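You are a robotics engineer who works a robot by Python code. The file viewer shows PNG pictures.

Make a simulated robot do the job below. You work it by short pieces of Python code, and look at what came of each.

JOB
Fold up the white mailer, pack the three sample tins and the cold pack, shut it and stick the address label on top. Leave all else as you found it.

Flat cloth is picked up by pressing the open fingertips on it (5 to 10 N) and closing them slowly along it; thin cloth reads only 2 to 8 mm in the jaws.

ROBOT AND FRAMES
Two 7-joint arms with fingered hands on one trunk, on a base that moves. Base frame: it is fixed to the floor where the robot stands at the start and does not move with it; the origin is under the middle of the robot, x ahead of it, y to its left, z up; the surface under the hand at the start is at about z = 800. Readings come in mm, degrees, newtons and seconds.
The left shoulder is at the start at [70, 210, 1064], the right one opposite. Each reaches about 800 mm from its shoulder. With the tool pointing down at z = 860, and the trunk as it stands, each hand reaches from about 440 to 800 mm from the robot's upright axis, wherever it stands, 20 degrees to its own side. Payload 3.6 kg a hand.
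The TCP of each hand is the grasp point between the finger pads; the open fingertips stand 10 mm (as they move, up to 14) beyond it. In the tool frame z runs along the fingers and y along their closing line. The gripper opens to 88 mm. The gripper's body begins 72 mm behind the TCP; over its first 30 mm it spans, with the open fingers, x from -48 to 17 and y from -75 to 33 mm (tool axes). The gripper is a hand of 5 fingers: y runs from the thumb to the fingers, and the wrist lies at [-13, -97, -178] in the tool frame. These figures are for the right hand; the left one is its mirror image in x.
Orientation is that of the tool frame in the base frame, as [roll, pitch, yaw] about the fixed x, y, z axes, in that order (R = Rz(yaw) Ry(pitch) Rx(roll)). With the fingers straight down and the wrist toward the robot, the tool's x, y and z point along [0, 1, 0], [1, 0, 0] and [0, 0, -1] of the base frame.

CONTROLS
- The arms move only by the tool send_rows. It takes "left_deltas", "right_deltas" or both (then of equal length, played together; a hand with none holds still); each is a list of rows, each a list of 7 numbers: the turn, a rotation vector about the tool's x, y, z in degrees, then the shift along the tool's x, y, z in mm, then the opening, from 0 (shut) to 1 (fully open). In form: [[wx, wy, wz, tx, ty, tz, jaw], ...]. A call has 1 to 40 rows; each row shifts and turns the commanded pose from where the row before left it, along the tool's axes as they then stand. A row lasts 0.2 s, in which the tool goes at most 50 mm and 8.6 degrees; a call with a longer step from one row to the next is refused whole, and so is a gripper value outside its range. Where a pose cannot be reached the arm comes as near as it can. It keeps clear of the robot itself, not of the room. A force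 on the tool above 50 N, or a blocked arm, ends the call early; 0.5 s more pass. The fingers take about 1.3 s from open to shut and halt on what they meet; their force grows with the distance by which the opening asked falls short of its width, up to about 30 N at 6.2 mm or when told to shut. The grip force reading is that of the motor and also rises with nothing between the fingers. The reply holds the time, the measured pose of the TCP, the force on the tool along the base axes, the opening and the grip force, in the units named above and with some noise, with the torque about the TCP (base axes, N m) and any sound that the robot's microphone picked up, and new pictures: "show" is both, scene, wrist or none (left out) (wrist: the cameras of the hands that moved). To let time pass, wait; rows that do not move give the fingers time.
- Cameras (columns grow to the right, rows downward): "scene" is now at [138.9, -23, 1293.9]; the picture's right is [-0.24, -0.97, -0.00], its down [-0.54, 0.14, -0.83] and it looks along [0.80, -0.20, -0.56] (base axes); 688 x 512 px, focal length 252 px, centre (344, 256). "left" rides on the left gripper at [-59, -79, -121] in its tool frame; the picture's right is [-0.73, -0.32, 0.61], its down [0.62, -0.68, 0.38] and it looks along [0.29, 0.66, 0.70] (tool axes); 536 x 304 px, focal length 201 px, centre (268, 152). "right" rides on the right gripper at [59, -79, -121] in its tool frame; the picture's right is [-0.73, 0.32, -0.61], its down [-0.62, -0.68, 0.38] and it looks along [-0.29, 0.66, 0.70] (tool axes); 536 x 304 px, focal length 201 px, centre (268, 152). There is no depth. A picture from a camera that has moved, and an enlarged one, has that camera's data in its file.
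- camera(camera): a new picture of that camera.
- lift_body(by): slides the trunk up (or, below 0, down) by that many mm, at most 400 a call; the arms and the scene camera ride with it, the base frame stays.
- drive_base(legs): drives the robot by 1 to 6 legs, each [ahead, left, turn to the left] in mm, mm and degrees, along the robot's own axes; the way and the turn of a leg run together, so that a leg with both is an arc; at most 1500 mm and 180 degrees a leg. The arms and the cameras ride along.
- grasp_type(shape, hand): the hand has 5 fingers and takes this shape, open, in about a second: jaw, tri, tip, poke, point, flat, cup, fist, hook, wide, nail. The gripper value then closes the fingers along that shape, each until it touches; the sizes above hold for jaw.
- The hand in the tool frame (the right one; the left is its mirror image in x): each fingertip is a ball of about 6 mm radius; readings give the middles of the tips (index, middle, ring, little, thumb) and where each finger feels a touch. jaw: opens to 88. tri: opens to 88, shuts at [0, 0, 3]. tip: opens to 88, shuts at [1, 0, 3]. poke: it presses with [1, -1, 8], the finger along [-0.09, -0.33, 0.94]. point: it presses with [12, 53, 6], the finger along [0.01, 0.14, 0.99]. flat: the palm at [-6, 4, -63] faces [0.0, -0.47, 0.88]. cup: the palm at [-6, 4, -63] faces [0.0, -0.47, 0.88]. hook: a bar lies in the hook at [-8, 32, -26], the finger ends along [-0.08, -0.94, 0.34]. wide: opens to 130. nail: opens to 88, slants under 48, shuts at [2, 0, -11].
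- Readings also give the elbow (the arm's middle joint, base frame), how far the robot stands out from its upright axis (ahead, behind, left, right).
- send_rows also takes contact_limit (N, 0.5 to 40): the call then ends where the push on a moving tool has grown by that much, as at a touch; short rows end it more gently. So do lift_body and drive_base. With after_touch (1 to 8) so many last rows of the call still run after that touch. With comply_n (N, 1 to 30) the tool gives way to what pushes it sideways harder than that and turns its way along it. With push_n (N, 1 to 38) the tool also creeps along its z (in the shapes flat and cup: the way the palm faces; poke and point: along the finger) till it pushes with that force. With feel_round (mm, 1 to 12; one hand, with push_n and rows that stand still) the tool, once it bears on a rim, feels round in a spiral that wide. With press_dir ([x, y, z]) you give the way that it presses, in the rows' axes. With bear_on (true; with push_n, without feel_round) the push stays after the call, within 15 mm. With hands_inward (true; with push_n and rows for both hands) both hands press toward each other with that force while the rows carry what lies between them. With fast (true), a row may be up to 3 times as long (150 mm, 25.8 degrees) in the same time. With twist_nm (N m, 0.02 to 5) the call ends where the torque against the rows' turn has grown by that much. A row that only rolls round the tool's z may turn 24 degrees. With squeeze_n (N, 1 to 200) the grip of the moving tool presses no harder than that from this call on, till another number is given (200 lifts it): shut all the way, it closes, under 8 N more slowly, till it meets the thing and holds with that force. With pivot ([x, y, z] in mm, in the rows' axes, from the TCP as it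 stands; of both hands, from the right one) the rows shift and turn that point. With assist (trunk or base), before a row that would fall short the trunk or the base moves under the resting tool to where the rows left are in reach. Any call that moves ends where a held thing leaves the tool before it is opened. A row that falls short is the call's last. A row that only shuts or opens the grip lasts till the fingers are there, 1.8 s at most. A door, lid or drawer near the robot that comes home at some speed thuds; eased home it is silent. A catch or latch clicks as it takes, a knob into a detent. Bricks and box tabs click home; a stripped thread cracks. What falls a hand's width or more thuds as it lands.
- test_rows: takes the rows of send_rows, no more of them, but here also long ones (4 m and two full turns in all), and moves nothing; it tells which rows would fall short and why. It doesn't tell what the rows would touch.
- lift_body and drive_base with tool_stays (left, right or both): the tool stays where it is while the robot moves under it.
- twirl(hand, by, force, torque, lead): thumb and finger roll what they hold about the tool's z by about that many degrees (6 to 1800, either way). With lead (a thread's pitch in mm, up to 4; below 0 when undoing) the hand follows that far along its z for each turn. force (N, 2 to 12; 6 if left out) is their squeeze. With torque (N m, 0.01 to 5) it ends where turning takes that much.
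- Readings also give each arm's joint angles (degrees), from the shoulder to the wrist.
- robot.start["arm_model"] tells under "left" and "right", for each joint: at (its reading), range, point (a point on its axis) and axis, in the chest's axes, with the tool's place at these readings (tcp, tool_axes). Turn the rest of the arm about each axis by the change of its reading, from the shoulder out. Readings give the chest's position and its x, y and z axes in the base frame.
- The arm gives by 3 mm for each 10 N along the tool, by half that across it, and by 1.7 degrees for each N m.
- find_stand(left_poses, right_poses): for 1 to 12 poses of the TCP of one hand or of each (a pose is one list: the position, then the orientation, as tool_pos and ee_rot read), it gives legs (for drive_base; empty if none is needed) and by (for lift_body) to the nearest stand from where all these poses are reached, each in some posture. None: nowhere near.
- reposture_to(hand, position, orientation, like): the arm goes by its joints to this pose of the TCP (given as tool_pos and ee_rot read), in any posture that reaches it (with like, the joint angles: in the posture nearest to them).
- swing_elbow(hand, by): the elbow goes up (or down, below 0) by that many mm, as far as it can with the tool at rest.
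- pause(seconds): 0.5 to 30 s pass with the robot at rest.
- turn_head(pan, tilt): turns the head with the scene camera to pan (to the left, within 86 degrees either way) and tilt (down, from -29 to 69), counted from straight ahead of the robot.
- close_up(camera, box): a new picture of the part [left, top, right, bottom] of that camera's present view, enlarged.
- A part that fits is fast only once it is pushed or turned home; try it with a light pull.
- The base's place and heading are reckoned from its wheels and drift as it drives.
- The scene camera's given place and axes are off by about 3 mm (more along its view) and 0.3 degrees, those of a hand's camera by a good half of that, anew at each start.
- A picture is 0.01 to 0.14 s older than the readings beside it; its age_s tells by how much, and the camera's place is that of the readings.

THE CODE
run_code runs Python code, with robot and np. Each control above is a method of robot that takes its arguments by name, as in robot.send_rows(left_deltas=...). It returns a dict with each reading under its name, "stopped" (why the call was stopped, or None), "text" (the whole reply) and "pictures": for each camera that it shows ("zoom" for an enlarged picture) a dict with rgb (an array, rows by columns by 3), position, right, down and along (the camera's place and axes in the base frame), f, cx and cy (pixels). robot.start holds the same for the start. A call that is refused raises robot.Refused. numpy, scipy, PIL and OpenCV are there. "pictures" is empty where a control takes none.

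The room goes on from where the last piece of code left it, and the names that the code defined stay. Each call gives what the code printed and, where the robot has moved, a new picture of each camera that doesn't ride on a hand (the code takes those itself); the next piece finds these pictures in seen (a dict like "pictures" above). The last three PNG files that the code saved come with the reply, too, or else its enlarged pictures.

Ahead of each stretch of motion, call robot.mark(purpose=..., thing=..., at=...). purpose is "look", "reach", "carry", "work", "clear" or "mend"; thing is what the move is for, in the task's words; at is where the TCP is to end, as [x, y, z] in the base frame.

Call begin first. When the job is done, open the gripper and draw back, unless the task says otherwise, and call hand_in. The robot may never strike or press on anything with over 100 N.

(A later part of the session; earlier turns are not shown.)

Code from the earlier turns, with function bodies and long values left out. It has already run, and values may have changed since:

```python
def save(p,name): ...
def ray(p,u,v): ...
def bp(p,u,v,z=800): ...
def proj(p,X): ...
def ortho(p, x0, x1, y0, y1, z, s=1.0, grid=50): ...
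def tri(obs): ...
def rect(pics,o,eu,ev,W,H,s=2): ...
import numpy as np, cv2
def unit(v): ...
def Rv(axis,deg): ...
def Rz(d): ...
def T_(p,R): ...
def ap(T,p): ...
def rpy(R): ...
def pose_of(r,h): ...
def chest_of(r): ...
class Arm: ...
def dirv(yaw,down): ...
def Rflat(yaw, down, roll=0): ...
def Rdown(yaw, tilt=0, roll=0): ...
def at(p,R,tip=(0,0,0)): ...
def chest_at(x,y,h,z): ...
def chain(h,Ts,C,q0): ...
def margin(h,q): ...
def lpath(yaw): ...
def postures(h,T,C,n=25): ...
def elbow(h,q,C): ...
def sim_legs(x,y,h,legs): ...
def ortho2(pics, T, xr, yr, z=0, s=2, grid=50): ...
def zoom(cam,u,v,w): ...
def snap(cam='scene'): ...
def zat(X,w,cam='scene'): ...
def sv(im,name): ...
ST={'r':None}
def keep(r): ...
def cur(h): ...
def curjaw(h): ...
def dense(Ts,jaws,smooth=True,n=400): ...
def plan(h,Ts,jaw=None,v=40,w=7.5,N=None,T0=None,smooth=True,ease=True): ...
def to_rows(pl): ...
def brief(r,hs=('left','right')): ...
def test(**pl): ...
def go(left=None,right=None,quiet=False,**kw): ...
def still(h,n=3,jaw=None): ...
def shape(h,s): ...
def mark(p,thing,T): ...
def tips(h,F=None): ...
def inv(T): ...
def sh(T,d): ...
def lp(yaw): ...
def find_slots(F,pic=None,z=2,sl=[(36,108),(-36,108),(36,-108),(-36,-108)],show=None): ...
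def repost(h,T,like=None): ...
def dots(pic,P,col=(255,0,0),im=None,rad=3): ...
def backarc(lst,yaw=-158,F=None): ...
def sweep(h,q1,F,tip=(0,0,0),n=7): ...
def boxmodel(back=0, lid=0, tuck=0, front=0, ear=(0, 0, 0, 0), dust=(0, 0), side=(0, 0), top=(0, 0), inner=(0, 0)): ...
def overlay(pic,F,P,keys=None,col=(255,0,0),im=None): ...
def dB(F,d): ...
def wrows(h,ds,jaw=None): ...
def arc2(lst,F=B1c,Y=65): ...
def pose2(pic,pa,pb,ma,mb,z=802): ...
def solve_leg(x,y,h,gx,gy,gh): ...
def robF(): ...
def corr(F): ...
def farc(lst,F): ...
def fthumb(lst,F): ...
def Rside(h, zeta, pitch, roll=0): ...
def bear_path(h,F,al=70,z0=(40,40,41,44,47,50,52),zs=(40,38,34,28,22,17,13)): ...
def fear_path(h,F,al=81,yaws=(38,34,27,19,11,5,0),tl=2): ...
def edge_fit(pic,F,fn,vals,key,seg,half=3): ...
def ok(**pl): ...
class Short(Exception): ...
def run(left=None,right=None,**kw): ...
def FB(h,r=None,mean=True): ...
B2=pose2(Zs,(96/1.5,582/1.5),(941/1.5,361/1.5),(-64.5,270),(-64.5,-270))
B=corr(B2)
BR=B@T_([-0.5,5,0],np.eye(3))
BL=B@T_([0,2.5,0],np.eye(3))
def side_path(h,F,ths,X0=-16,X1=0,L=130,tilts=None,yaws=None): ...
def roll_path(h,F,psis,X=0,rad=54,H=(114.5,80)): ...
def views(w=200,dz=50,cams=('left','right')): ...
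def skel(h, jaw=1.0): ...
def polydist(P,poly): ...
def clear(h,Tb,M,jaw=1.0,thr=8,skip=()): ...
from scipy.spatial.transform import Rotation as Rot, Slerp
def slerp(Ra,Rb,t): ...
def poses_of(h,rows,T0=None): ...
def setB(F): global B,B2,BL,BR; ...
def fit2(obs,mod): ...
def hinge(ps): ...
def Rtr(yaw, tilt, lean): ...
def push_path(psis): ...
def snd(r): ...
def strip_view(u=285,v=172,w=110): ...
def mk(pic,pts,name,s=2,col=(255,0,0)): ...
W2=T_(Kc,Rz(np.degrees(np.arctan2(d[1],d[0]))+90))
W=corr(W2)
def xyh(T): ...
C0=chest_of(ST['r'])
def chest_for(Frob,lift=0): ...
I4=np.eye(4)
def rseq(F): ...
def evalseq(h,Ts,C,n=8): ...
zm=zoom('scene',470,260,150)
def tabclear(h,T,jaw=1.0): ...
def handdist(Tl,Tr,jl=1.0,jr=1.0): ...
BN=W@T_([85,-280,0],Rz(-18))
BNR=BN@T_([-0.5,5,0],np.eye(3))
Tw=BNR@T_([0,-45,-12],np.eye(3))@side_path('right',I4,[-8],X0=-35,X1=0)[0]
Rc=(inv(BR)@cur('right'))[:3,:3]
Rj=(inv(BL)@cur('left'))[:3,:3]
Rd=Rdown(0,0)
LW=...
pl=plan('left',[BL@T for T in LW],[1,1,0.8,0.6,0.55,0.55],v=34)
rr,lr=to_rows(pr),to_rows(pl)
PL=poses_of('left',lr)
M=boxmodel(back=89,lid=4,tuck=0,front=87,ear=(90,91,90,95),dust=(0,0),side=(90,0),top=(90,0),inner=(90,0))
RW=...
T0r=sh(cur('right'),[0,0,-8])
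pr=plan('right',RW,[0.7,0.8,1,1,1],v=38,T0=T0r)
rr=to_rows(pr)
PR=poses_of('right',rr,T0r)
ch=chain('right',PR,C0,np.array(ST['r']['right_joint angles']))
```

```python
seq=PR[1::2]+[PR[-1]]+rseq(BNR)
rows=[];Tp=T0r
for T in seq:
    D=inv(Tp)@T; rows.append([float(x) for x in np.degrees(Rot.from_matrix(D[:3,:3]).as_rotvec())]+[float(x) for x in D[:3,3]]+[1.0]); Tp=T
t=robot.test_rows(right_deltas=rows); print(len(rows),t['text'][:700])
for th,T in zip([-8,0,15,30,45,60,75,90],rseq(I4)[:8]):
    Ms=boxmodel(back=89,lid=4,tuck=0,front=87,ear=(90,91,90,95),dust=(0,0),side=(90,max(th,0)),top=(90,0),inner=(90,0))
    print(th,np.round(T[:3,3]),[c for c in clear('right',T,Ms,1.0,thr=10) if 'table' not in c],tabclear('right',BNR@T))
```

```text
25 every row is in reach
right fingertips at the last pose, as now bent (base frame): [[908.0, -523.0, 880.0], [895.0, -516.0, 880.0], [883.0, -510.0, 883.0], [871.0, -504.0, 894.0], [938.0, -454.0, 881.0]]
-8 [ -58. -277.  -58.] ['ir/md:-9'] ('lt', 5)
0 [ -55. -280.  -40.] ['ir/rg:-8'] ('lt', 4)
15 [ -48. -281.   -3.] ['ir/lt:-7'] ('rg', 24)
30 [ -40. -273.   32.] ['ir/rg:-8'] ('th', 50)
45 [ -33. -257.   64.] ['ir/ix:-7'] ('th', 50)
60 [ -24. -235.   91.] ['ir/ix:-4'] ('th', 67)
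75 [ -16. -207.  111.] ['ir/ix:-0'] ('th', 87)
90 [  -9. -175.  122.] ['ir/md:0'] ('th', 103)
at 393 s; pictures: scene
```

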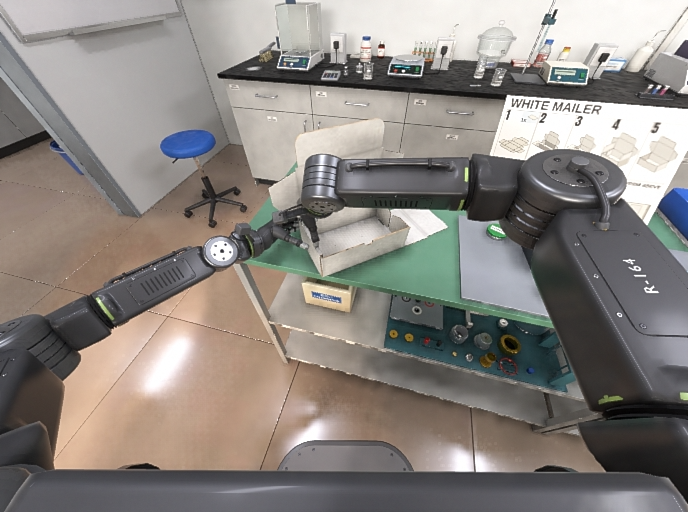

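```python
mark('reach','front wall of the mailer',BL@LW[-1])
for x in rr: x[6]=max(x[6],0.85)
r=run(left=lr,right=rr); snd(r)
print(tips('left',BL)); print(np.round((inv(W)@cur('right'))[:3,3])); print(FB('left'),FB('right'))
V=views(220,90)
```

```text
t 397.7 stopped: None
 left pos [907.2, -539.7, 820.8] rot [-179.9, -0.2, -60.1] F [-0.6, 0.0, 1.0] M [0.01, 0.01, -0.01] open 47.5 grip 0.1 q [110.8, -0.9, -125.5, 95.1, 74.8, -71.9, 125.0]
 right pos [1065.6, -325.4, 725.6] rot [134.2, -0.1, -46.0] F [-0.3, -0.8, -0.7] M [0.0, 0.01, 0.02] open 82.8 grip 0.1 q [50.8, 83.1, -118.3, 120.8, -108.3, -46.7, 157.0]
   left joints allow a turn about the tool's z of: [70.0, -50.0]
   right joints allow a turn about the tool's z of: [100.0, -40.0]
[[ -41.6   22.5   18.1]
 [ -41.    36.    17.7]
 [ -41.2   49.9   19.9]
 [ -41.8   61.9   29.8]
 [-103.    27.1   17.9]]
[ -70. -566.  -74.]
[ 0.5 -0.3  1. ] [ 0.7  0.5 -0.7]
at 398 s; pictures: scene, z.png, l.png, r.png
```

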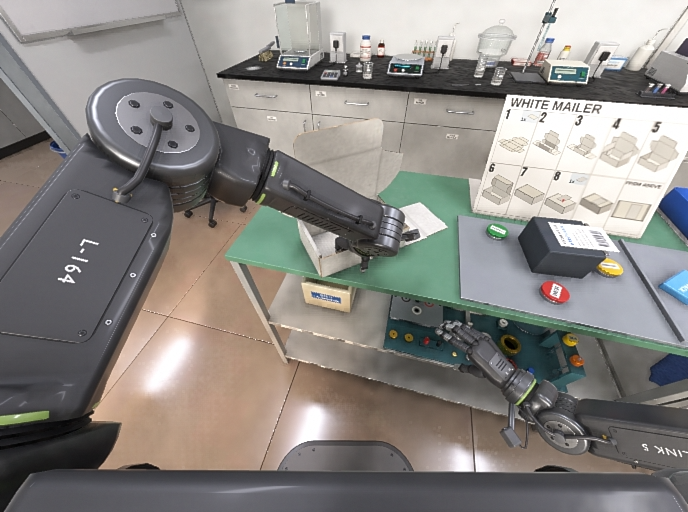

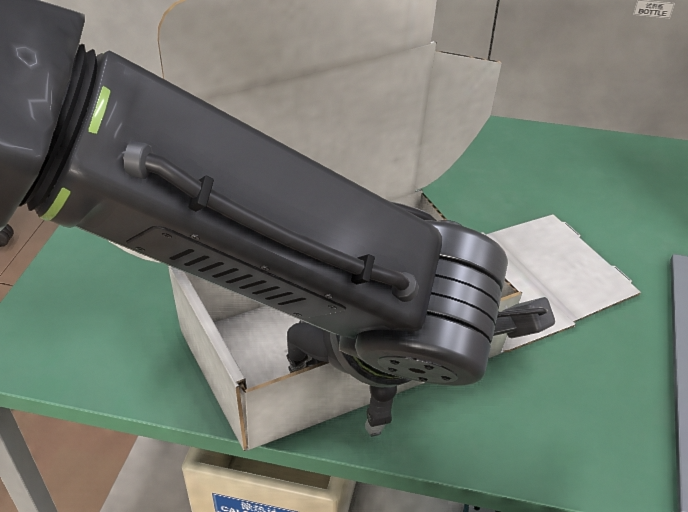

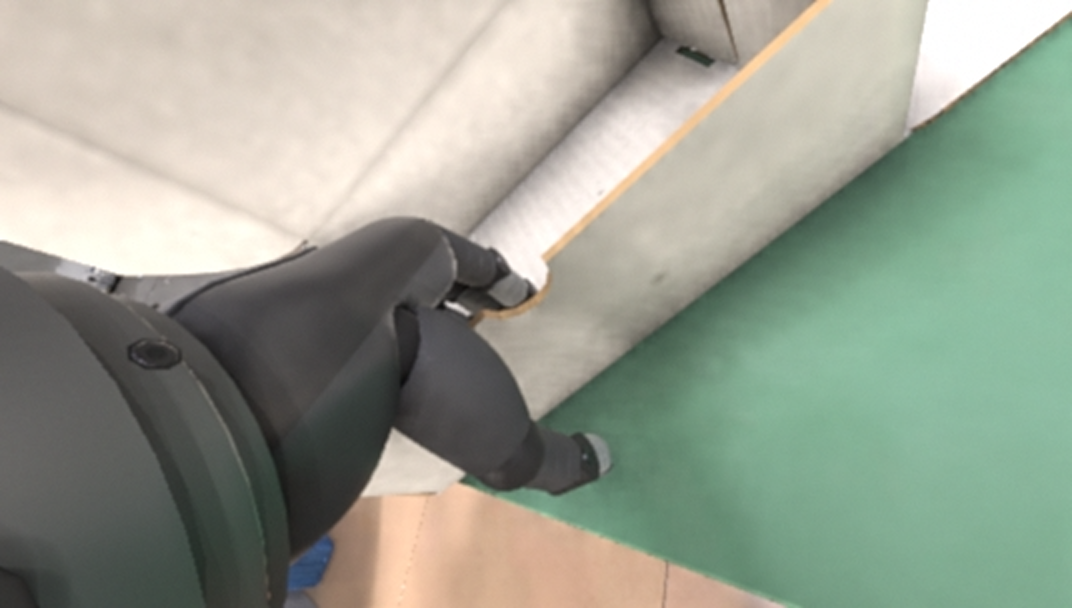

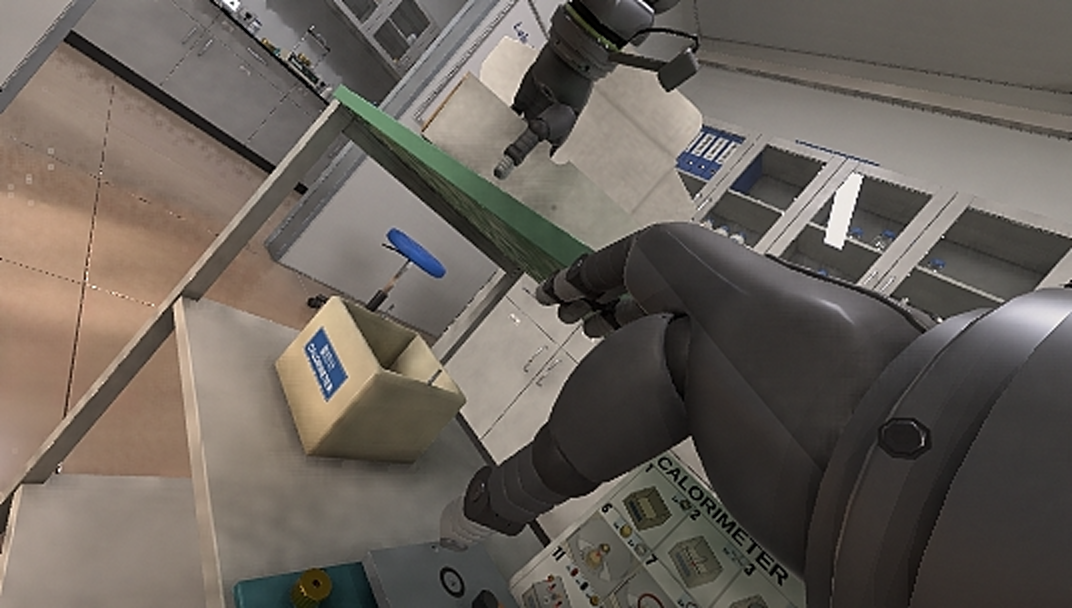

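```python
mark('reach','front wall of the mailer',cur('left'))
r=go(left=still('left',1,0.0)+still('left',1,0.0),squeeze_n=16); snd(r)
print(tips('left',BL))
G=inv(BL)@cur('left'); offL=inv(B)@BL
Bs=[W@T_([120,-288,0],Rz(28)),W@T_([102,-276,0],Rz(4)),W@T_([80,-280,0],Rz(-18))]
Ts=[F@offL@G for F in Bs]
mark('carry','mailer',Ts[-1])
r=run(left=plan('left',Ts,0.0,v=20,w=5)); snd(r)
Bpred=cur('left')@inv(G)@inv(offL); setB(sh(Bpred,robF()[:3,:3]@[10,-1.5,0]))
B2[2,3]=800; 
print(xyh(inv(W2)@B2),FB('left'))
V=views(240,90)
```

```text
t 400.4 stopped: None
 left pos [907.1, -539.7, 820.7] rot [-179.9, -0.2, -60.2] F [0.4, -0.3, -0.3] M [-0.03, 0.0, 0.0] open 0.0 grip 16.2 q [110.8, -0.9, -125.5, 95.1, 74.8, -71.9, 124.9]
   left_mean force: [-0.26, 0.0, 0.16]
   left_touch: [[-7.7, -1.6, 4.6], [9.1, -1.9, 2.8], [23.1, -3.2, 1.1], -, [-0.8, -4.1, 2.3]]
   right_mean force: [0.05, -0.04, 0.05]
   left joints allow a turn about the tool's z of: [70.0, -50.0]
[[-69.7  18.9  17.8]
 [-70.3  36.8  17.5]
 [-71.   50.6  20.6]
 [-72.3  62.5  31.2]
 [-79.6  25.8  18. ]]
t 403.6 stopped: None
 left pos [917.9, -641.9, 822.7] rot [179.9, -0.4, -117.9] F [-0.3, -0.2, 0.0] M [0.02, 0.05, 0.03] open 0.0 grip 15.9 q [109.0, 36.0, -125.9, 112.9, 57.5, -37.9, 63.9]
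   left_touch: [[-6.3, 1.2, 4.7], [8.8, -2.8, 4.3], [22.2, -6.2, 0.7], -, [-0.4, -3.8, 2.4]]
   left joints allow a turn about the tool's z of: [10.0, -130.0]
[  81.4 -279.2  -17.9] [ 0.2  0.3 -0. ]
at 404 s; pictures: scene, z.png, l.png, r.png
```

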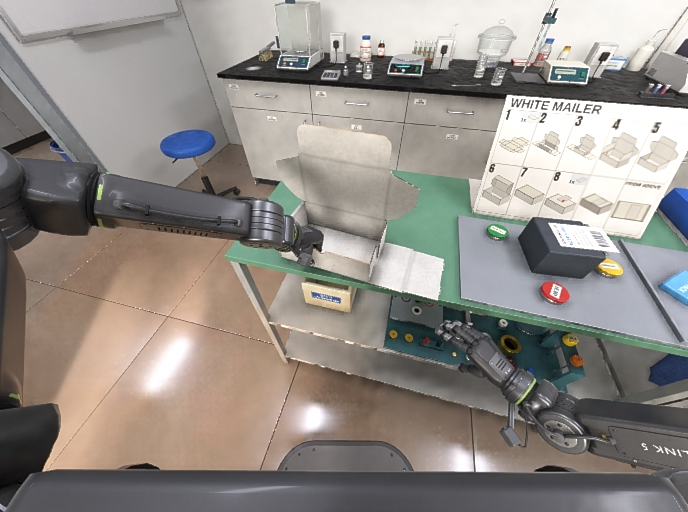

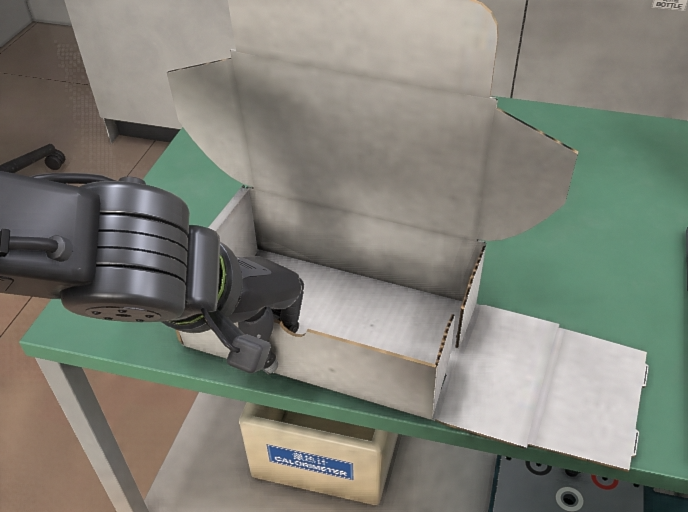

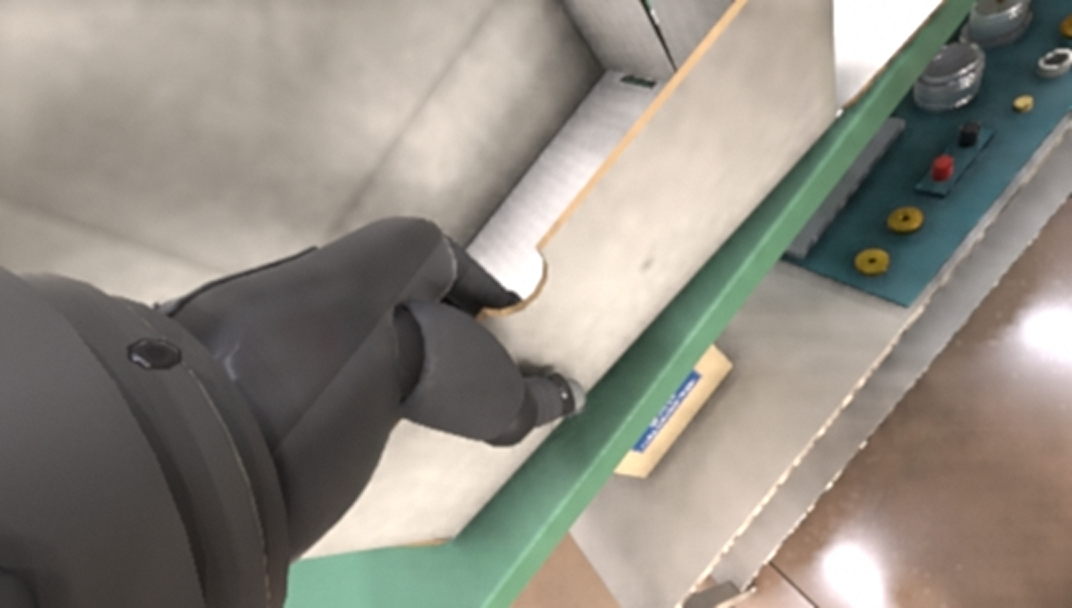

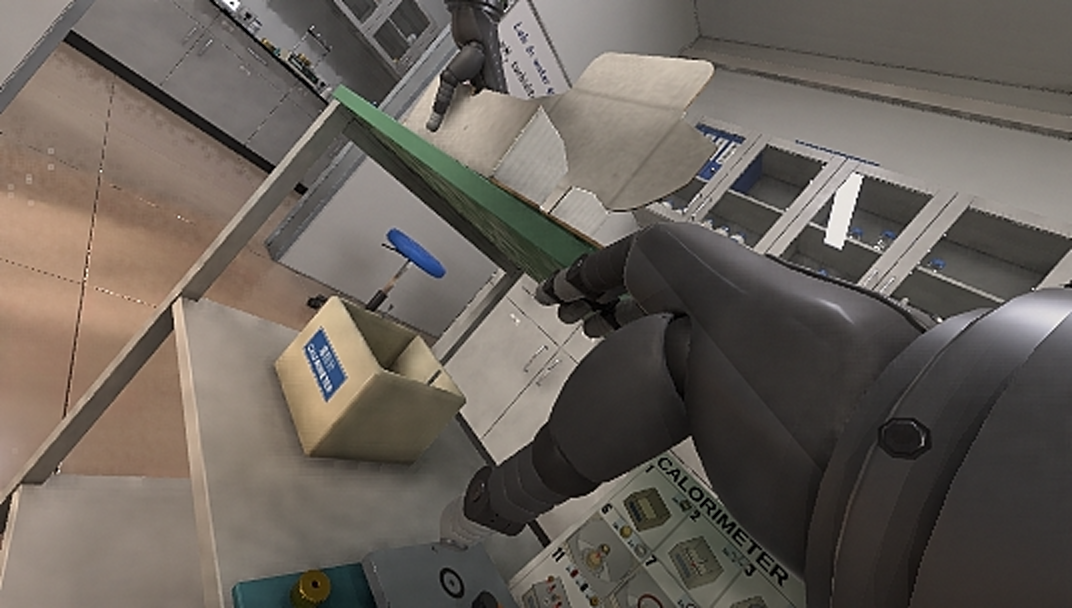

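```python
z=V['z']
obs=[bp(z,180,346,800),bp(z,433,420,800),bp(z,646,350,802),bp(z,629,467,802),bp(z,560,323,802)]
F=fit2(obs,[(-72,118),(-71,-116),(65,-270),(-64,-270),(72,-192)]); print(xyh(inv(W2)@F)); setB(F)
def BM(**k):
    d=dict(back=89,lid=3,tuck=0,front=88,ear=(90,91,90,95),dust=(0,0),side=(90,0),top=(90,0),inner=(90,0)); d.update(k); return boxmodel(**d)
sv(overlay(z,B2,BM()),'o.png')
im=overlay(V['right'],BR,BM(),['dr','lid','tuck','back','ebr','efr']); sv(cv2.resize(np.array(im),None,fx=2,fy=2),'o3.png')
print(tips('left',BL))
```

```text
res [[0.1, 1.3], [-0.1, -0.3], [0.3, -1.0], [-1.7, -0.5], [1.4, 0.5]]
[  89.2 -263.5   -6.2]
[[-68.9  19.6  18.4]
 [-67.   33.7  19.6]
 [-66.9  47.6  23. ]
 [-63.9  59.3  33.3]
 [-77.7  25.   20.7]]
at 404 s; pictures: o.png, o3.png
```

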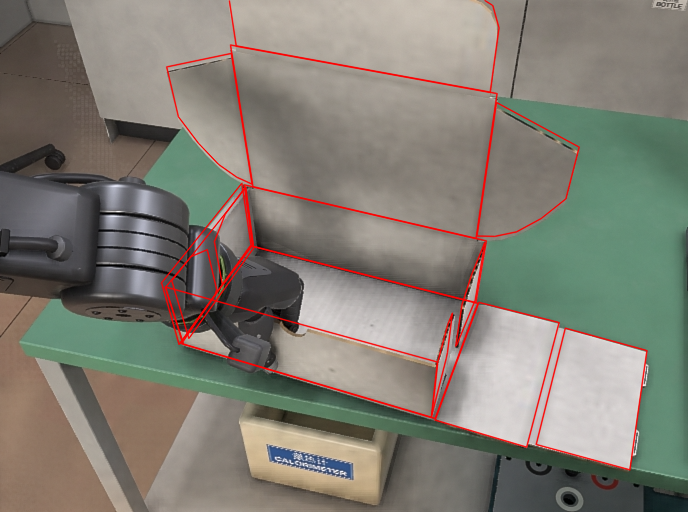

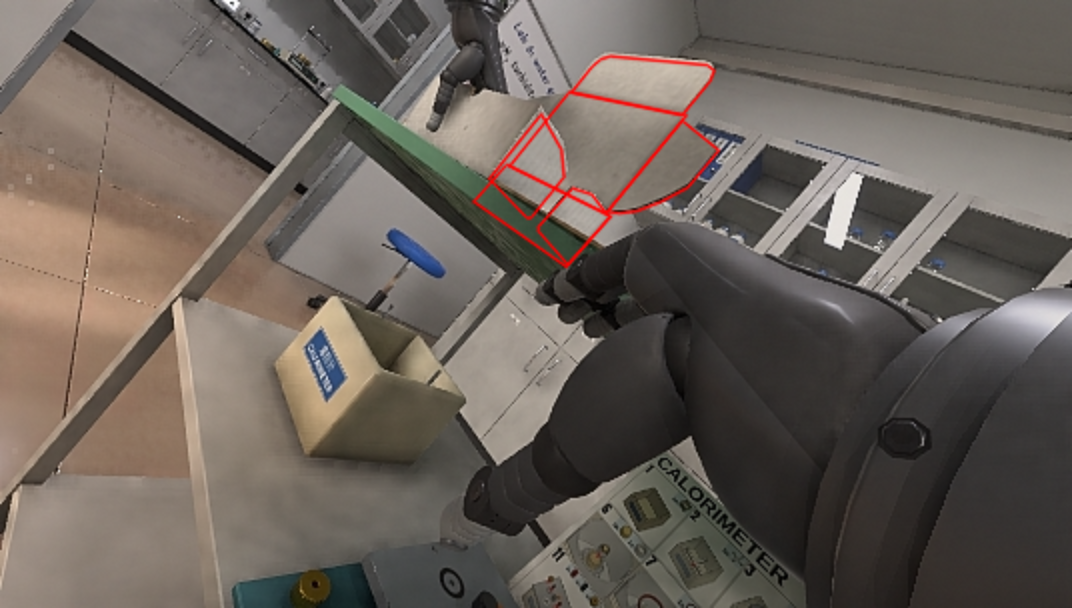

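```python
G=inv(BL)@cur('left')
Tt=W@T_([80,-279,0],Rz(-19))@offL@G; Tt=T_(Tt[:3,3],Rz(-3)@Tt[:3,:3])
mark('carry','mailer',Tt)
r=run(left=plan('left',[Tt],0.0,v=15,w=4)); snd(r)
z=zat(ap(W2,[80,-330,60]),240); sv(z['rgb'],'z.png')
```

```text
t 405.3 stopped: None
 left pos [917.9, -641.0, 822.3] rot [179.8, -0.1, -133.5] F [1.4, -0.4, 0.2] M [0.02, 0.04, 0.05] open 0.0 grip 16.5 q [106.1, 38.9, -122.7, 109.0, 74.1, -30.8, 32.2]
   left_touch: [[-5.8, 1.5, 3.3], [8.0, -2.2, 2.9], [22.4, -4.8, 0.8], -, [-0.3, -3.7, 1.9]]
   left joints allow a turn about the tool's z of: [0.0, -140.0]
at 405 s; pictures: scene, z.png
```

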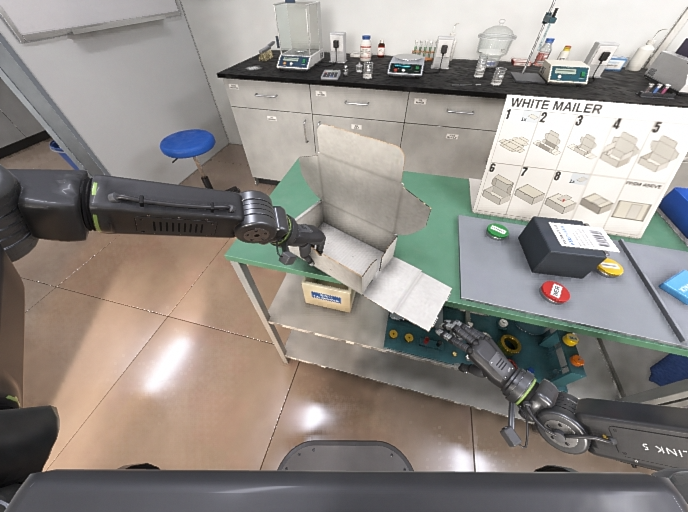

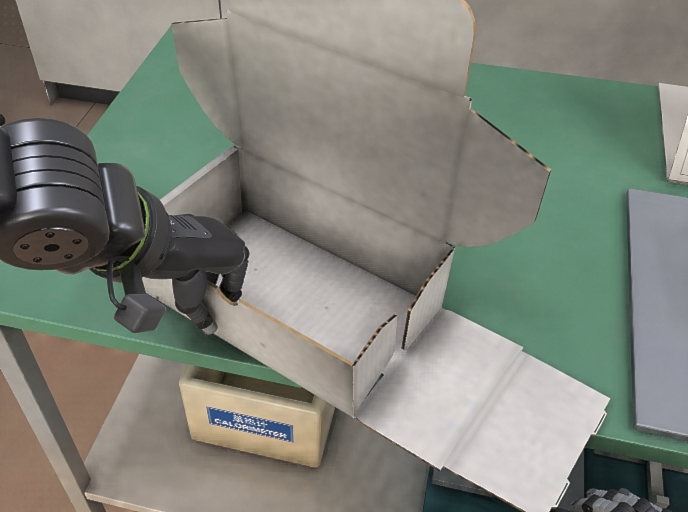

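```python
obs=[bp(z,355,417,800),bp(z,608,397,802),bp(z,523,347,802),bp(z,441,470,802),bp(z,247,211,802)]
F=fit2(obs,[(-71,-116),(65,-270),(72,-192),(-72,-192),(69,108)]); print(xyh(inv(W2)@F)); setB(F)
sv(overlay(z,B2,BM()),'o.png'); print(tips('left',BL)); print(np.round(inv(BL)@cur('left'),2))
Th=BL@T_([-50,26,16],Rdown(-2,0))
print(np.round(ap(inv(W),ap(Th,[0,-39,0]))))
```

```text
res [[-1.8, 0.8], [-0.7, -3.0], [0.6, -1.1], [-0.7, 0.7], [2.5, 2.6]]
[  77.6 -282.1  -22.2]
[[-67.5  19.6  17.8]
 [-67.5  33.4  19.6]
 [-67.6  48.1  22.4]
 [-64.6  59.9  32.8]
 [-77.6  25.3  19.6]]
[[  0.2   1.    0.  -70.9]
 [  1.   -0.2   0.   25. ]
 [  0.    0.   -1.   22.3]
 [  0.    0.    0.    1. ]]
[   6. -221.   16.]
at 405 s; pictures: o.png
```

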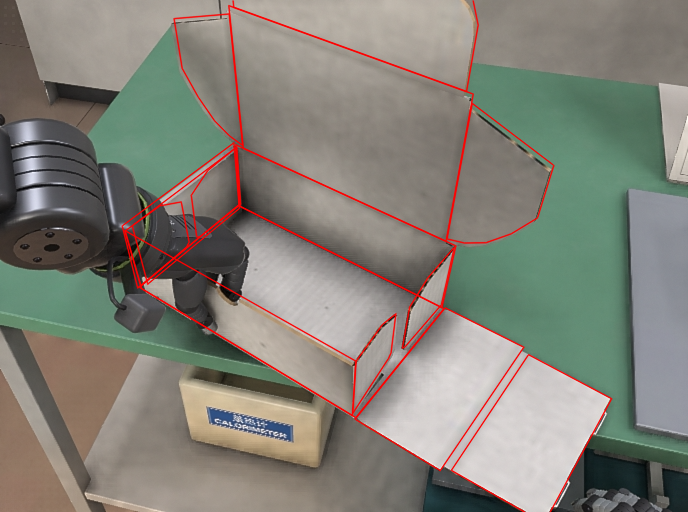

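```python
Tc=inv(BL)@cur('left')
Ts=[BL@T_(Tc[:3,3]+[1,0,0],Tc[:3,:3]),BL@T_([-63,26,21],Rdown(-7,0)),BL@T_([-51,26,16],Rdown(-3,0))]
mark('reach','floor of the mailer',Ts[-1])
pl=plan('left',Ts,[0.3,0.6,0.75],v=8,N=7)
print([round(x[6],2) for x in to_rows(pl)])
r=run(left=pl,squeeze_n=200); snd(r)
mark('work','floor of the mailer',Ts[-1])
r=go(left=still('left',9,0.75),push_n=24,bear_on=True); snd(r)
print(tips('left',BL),FB('left'))
z=zat(ap(W2,[60,-350,40]),200); sv(z['rgb'],'z.png')
za=zat(ap(B2,[20,100,30]),80); sv(za['rgb'],'za.png')
p=snap('right'); sv(cv2.resize(p['rgb'],None,fx=2,fy=2,interpolation=cv2.INTER_CUBIC),'r.png')
```

```text
[0.08, 0.23, 0.39, 0.54, 0.65, 0.72, 0.75]
t 408.5 stopped: None
 left pos [899.7, -630.7, 816.8] rot [-179.8, 0.1, -125.1] F [-0.2, -0.2, 0.3] M [0.02, 0.03, -0.01] open 67.5 grip 0.0 q [103.4, 35.6, -120.3, 106.2, 66.4, -35.2, 46.1]
   left_touch: [-, -, -, -, [-7.4, -18.9, -57.8]]
   left joints allow a turn about the tool's z of: [10.0, -130.0]
t 411.0 stopped: None
 left pos [900.5, -630.8, 810.8] rot [178.5, 0.0, -124.9] F [0.0, -0.7, 23.7] M [0.41, 0.54, -0.02] open 63.2 grip 0.2 q [101.4, 36.2, -119.7, 106.1, 62.3, -34.1, 48.1]
   left_mean force: [0.04, -0.4, 17.81]
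   left_still pressing with: 24
   left_touch: [[-8.1, 41.7, 9.2], [7.7, 38.4, 8.7], -, -, [-3.3, -43.4, 9.0]]
   right_mean force: [0.04, -0.02, -0.13]
   left joints allow a turn about the tool's z of: [10.0, -130.0]
[[-12.7  17.8   8.7]
 [-12.7  33.6   9.3]
 [-11.3  46.6  10.5]
 [ -9.7  60.   23.9]
 [-89.   28.    7.3]] [-0.2  0.3 17.8]
at 411 s; pictures: scene, z.png, za.png, r.png
```

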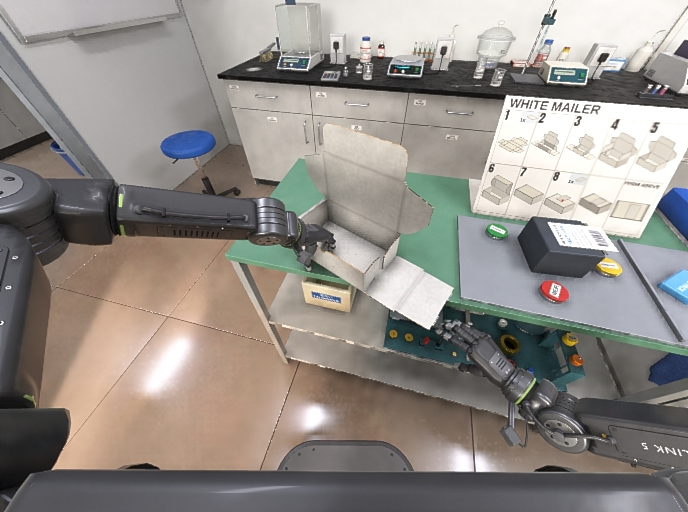

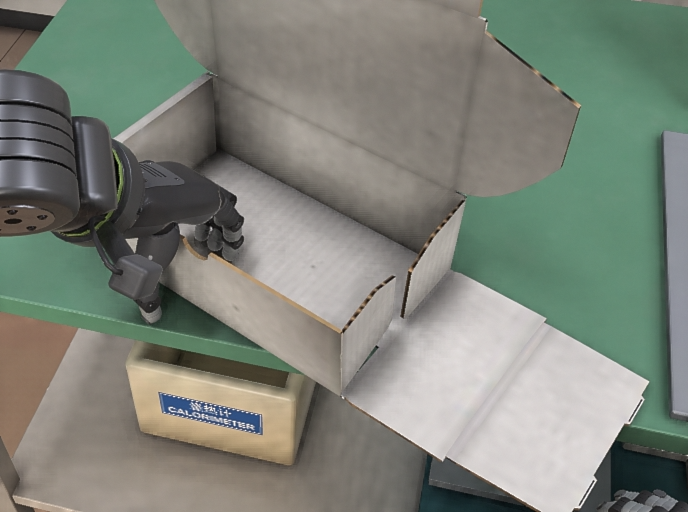

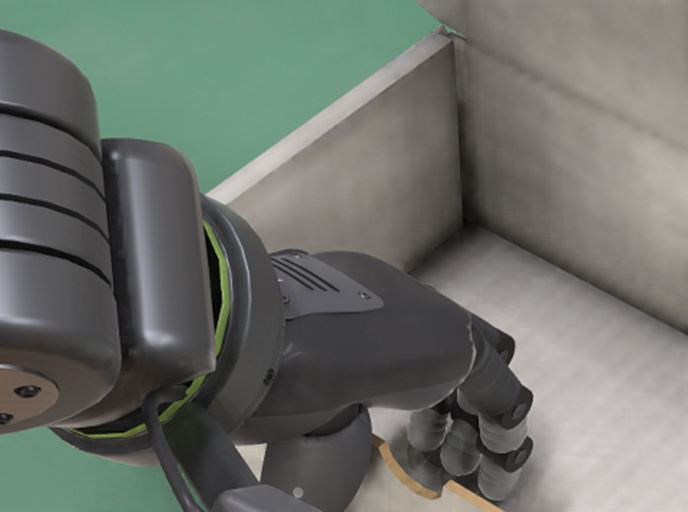

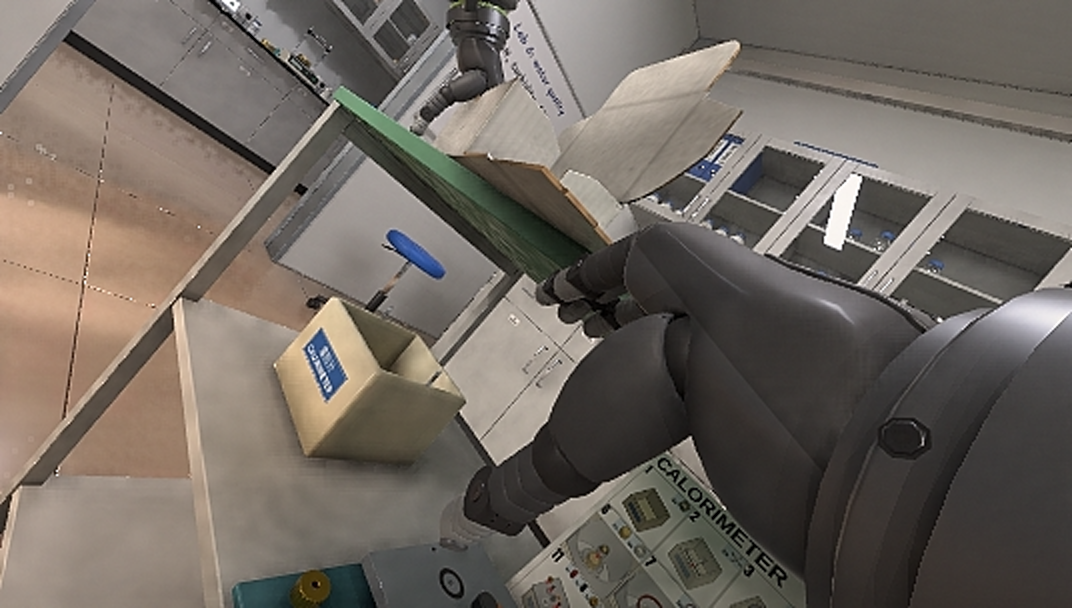

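```python
obs=[bp(z,342,397,800),bp(z,649,381,802),bp(z,547,319,802),bp(z,443,460,802),bp(z,220,149,802),bp(z,453,269,802)]
F=fit2(obs,[(-71,-116),(65,-270),(72,-192),(-72,-192),(69,108),(72,-118)]); print(xyh(inv(W2)@F)); setB(F)
sv(overlay(z,B2,BM()),'o.png')
im=overlay(p,BR,BM(),['dr','lid','tuck','sr','ir','ebr','efr']); sv(cv2.resize(np.array(im),None,fx=2,fy=2),'o3.png')
print(np.round(inv(BR)@cur('right'),2)); print(tips('right',BR))
ths=[-14,0,15,30,45,60,75,90]
SP=side_path('right',I4,ths,X0=-32,X1=0,L=134)
for th,T in zip(ths,SP):
    print(th,np.round(T[:3,3]),[c for c in clear('right',T,BM(side=(90,max(th,0))),1.0,thr=12) if 'table' not in c],tabclear('right',BR@T),handdist(cur('left'),BR@T,0.75))
```

```text
res [[-0.6, 0.8], [0.1, -1.2], [1.2, -0.3], [-1.0, 1.1], [0.5, 0.9], [-0.2, -1.4]]
[  86.5 -288.2  -24. ]
[[  -1.     0.1    0.1  -30.1]
 [   0.2    0.7    0.7 -323.2]
 [   0.     0.7   -0.7  -71.1]
 [   0.     0.     0.     1. ]]
[[ -27.3 -287.7  -38.9]
 [ -12.6 -288.6  -37.5]
 [  -0.1 -294.4  -35.1]
 [   9.9 -309.3  -27. ]
 [ -37.  -356.2 -107.6]]
-14 [ -57. -278.  -73.] ['ir/ix:-3'] ('lt', 27) 252
0 [ -52. -284.  -40.] ['ir/rg:-8'] ('lt', 26) 247
15 [ -45. -285.   -2.] ['ir/ix:-7'] ('rg', 35) 232
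30 [ -38. -277.   34.] ['ir/md:-8'] ('rg', 60) 215
45 [ -31. -260.   67.] ['ir/ix:-7'] ('th', 72) 195
60 [ -23. -237.   94.] ['ir/ix:-4'] ('th', 81) 174
75 [ -15. -208.  115.] ['ir/ix:-0'] ('th', 95) 153
90 [  -9. -175.  126.] ['ir/md:0'] ('th', 107) 134
at 411 s; pictures: o.png, o3.png
```

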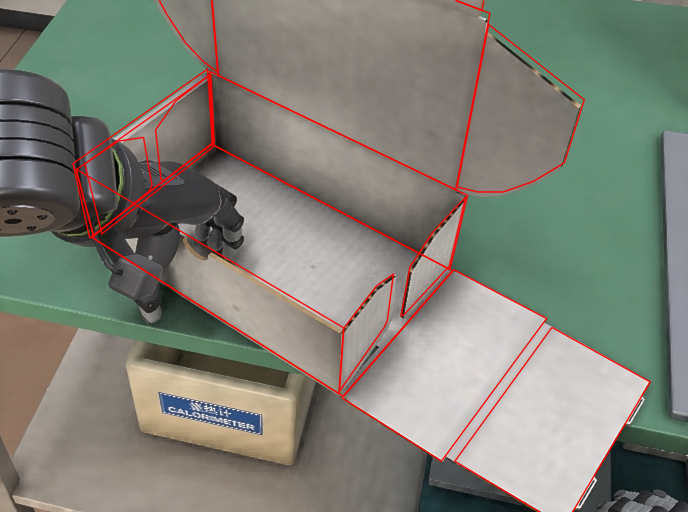

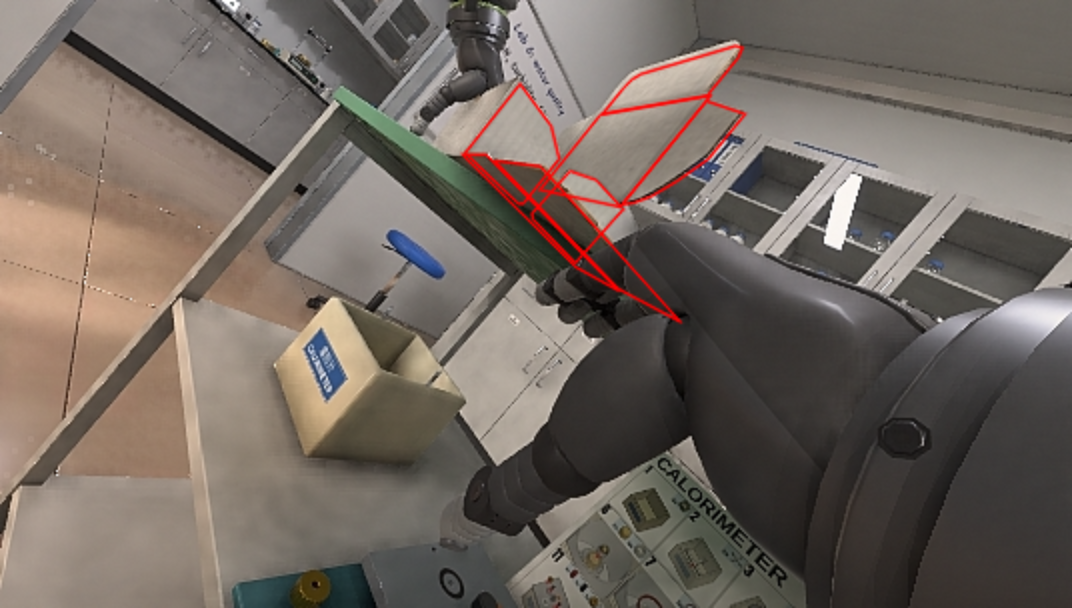

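```python
ths=[-13,0,15,30,45,60,75,90]
SP=side_path('right',I4,ths,X0=-20,X1=0,L=133)
Rr=Rdown(77,46)
for i in (0,1):
    Mi=np.array([-9,50,3.]); SP[i]=at(ap(SP[i],Mi),Rr,Mi)
print([tabclear('right',BR@T) for T in SP[:3]])
mark('work','right side wall of the mailer',BR@SP[-1])
r=run(right=plan('right',[BR@T for T in SP[:6]],1.0,v=20)); snd(r)
print(FB('right'),FB('left'))
z=zat(ap(B2,[0,-110,70]),200); sv(z['rgb'],'z.png')
p=snap('right'); sv(cv2.resize(p['rgb'],None,fx=2,fy=2,interpolation=cv2.INTER_CUBIC),'r.png')
p=snap('left'); sv(cv2.resize(p['rgb'],None,fx=2,fy=2,interpolation=cv2.INTER_CUBIC),'l.png')
```

```text
[('lt', 12), ('lt', 12), ('rg', 29)]
t 414.2 stopped: None
 right pos [1010.1, -393.1, 892.3] rot [154.2, 0.1, -37.9] F [0.0, 0.2, -1.2] M [-0.03, 0.0, -0.01] open 82.6 grip 0.0 q [56.6, 86.4, -69.5, 141.5, 59.7, -22.2, 21.1]
   left_still pressing with: 24
   left_touch: [-, [6.8, 39.2, 9.7], -, -, -]
   right_touch: [-, [-8.8, 61.7, -10.2], -, -, -]
   right joints allow a turn about the tool's z of: [0.0, 0.0]
[ 0.1 -0.2 -1.2] [-4.   0.4 24.1]
at 414 s; pictures: scene, z.png, r.png, l.png
```

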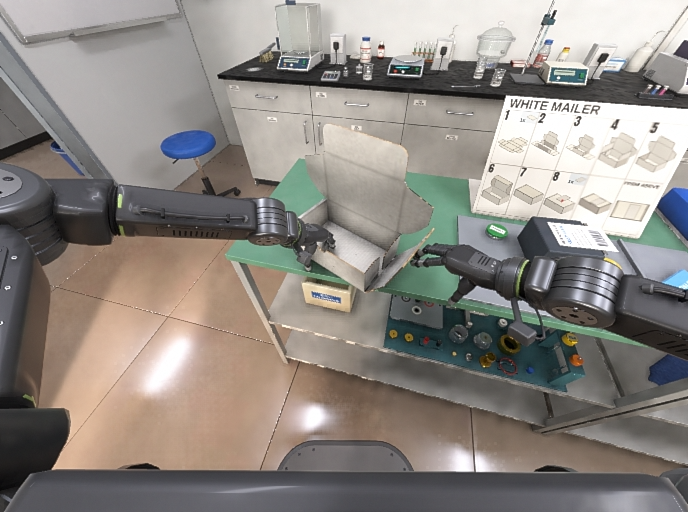

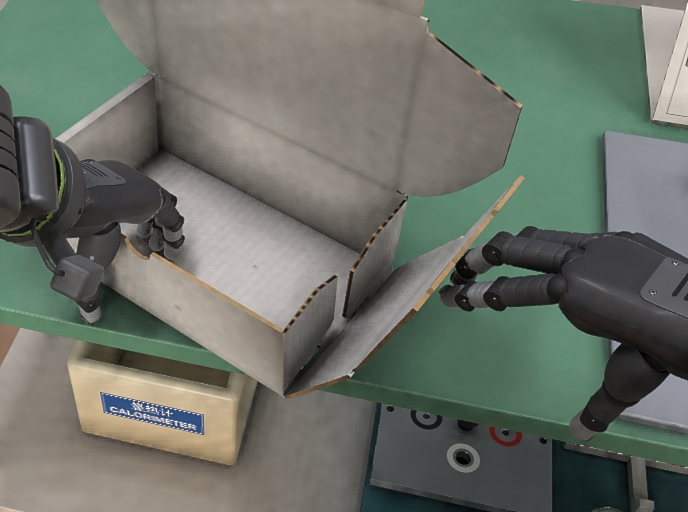

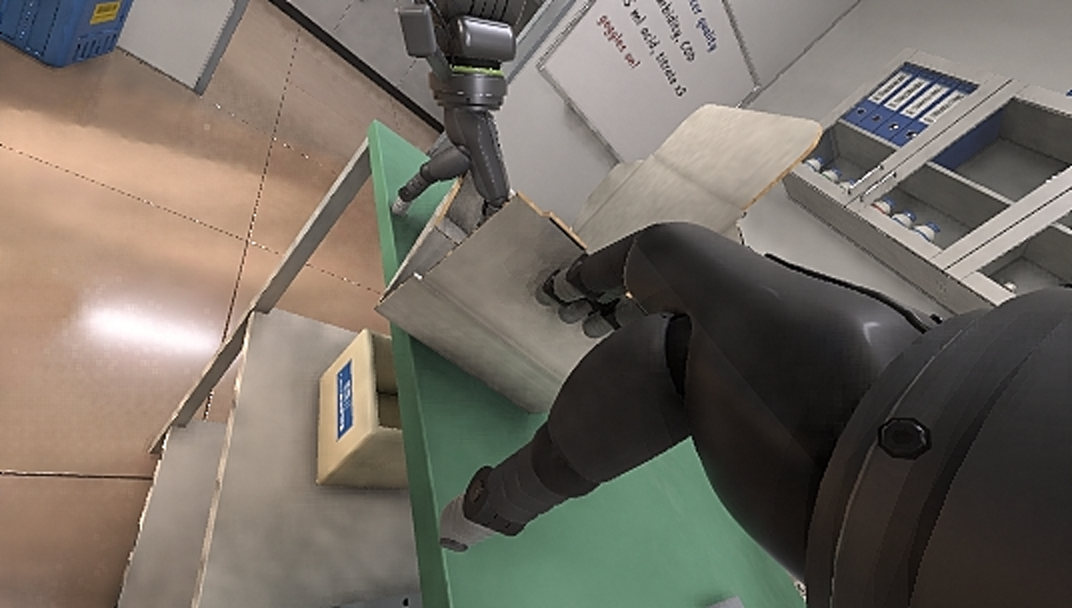

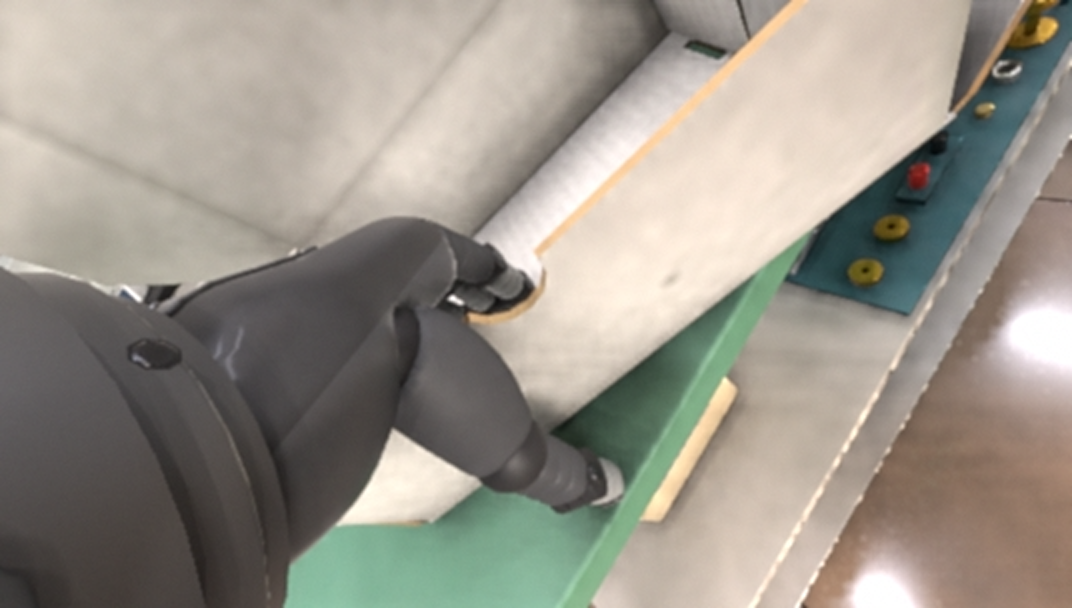

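```python
RO=roll_path('right',I4,[15,35,55,75,95,115,135],X=-8,rad=54,H=(114,79))
SP2=side_path('right',I4,[75,90],X0=-20,X1=-8,L=133)
for ps,T in zip([15,35,55,75,95,115,135],RO):
    print(ps,np.round(T[:3,3]),clear('right',T,BM(side=(90,90),top=(90,ps/2),inner=(90,ps/2)),1.0,thr=10),handdist(cur('left'),BR@T,0.75))
mark('work','right inner wall of the mailer',BR@RO[-1])
r=run(right=plan('right',[BR@T for T in SP2+RO[:4]],1.0,v=10),contact_limit=6); snd(r)
print(tips('right',BR),FB('right'),FB('left'))
z=zat(ap(B2,[0,-90,70]),180); sv(z['rgb'],'z.png')
p=snap('right'); sv(cv2.resize(p['rgb'],None,fx=2,fy=2,interpolation=cv2.INTER_CUBIC),'r.png')
p=snap('left'); sv(cv2.resize(p['rgb'],None,fx=2,fy=2,interpolation=cv2.INTER_CUBIC),'l.png')
```

```text
15 [ -17. -157.  125.] ['ir/md:-3'] 116
35 [ -17. -139.  122.] ['ir/md:-3'] 97
55 [ -17. -124.  113.] ['ir/md:-2'] 80
75 [ -17. -114.   99.] ['ir/md:-1'] 67
95 [ -17. -110.   82.] ['ir/md:-1'] 61
115 [ -17. -112.   65.] ['ir/md:-1'] 61
135 [ -17. -120.   49.] ['ir/md:-1'] 66
t 420.6 stopped: None
 right pos [940.5, -494.2, 900.2] rot [174.0, -0.2, -34.0] F [-0.2, 0.2, 2.1] M [-0.09, 0.08, 0.0] open 85.8 grip 0.0 q [69.7, 47.9, -65.8, 119.2, 70.3, -62.9, 17.5]
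   left_still pressing with: 24
   left_touch: [-, [6.6, 40.2, 9.8], -, -, -]
   right_touch: [-, [-7.9, 55.4, 10.7], -, -, -]
   right joints allow a turn about the tool's z of: [160.0, -110.0]
[[ -23.7  -63.9  103.4]
 [ -10.3  -61.3  101.7]
 [   4.4  -63.   105.6]
 [  17.6  -68.4  120. ]
 [ -19.  -161.7   93.8]] [ 0.3 -0.1  2.1] [-6.8 -1.1 24.3]
at 421 s; pictures: scene, z.png, r.png, l.png
```

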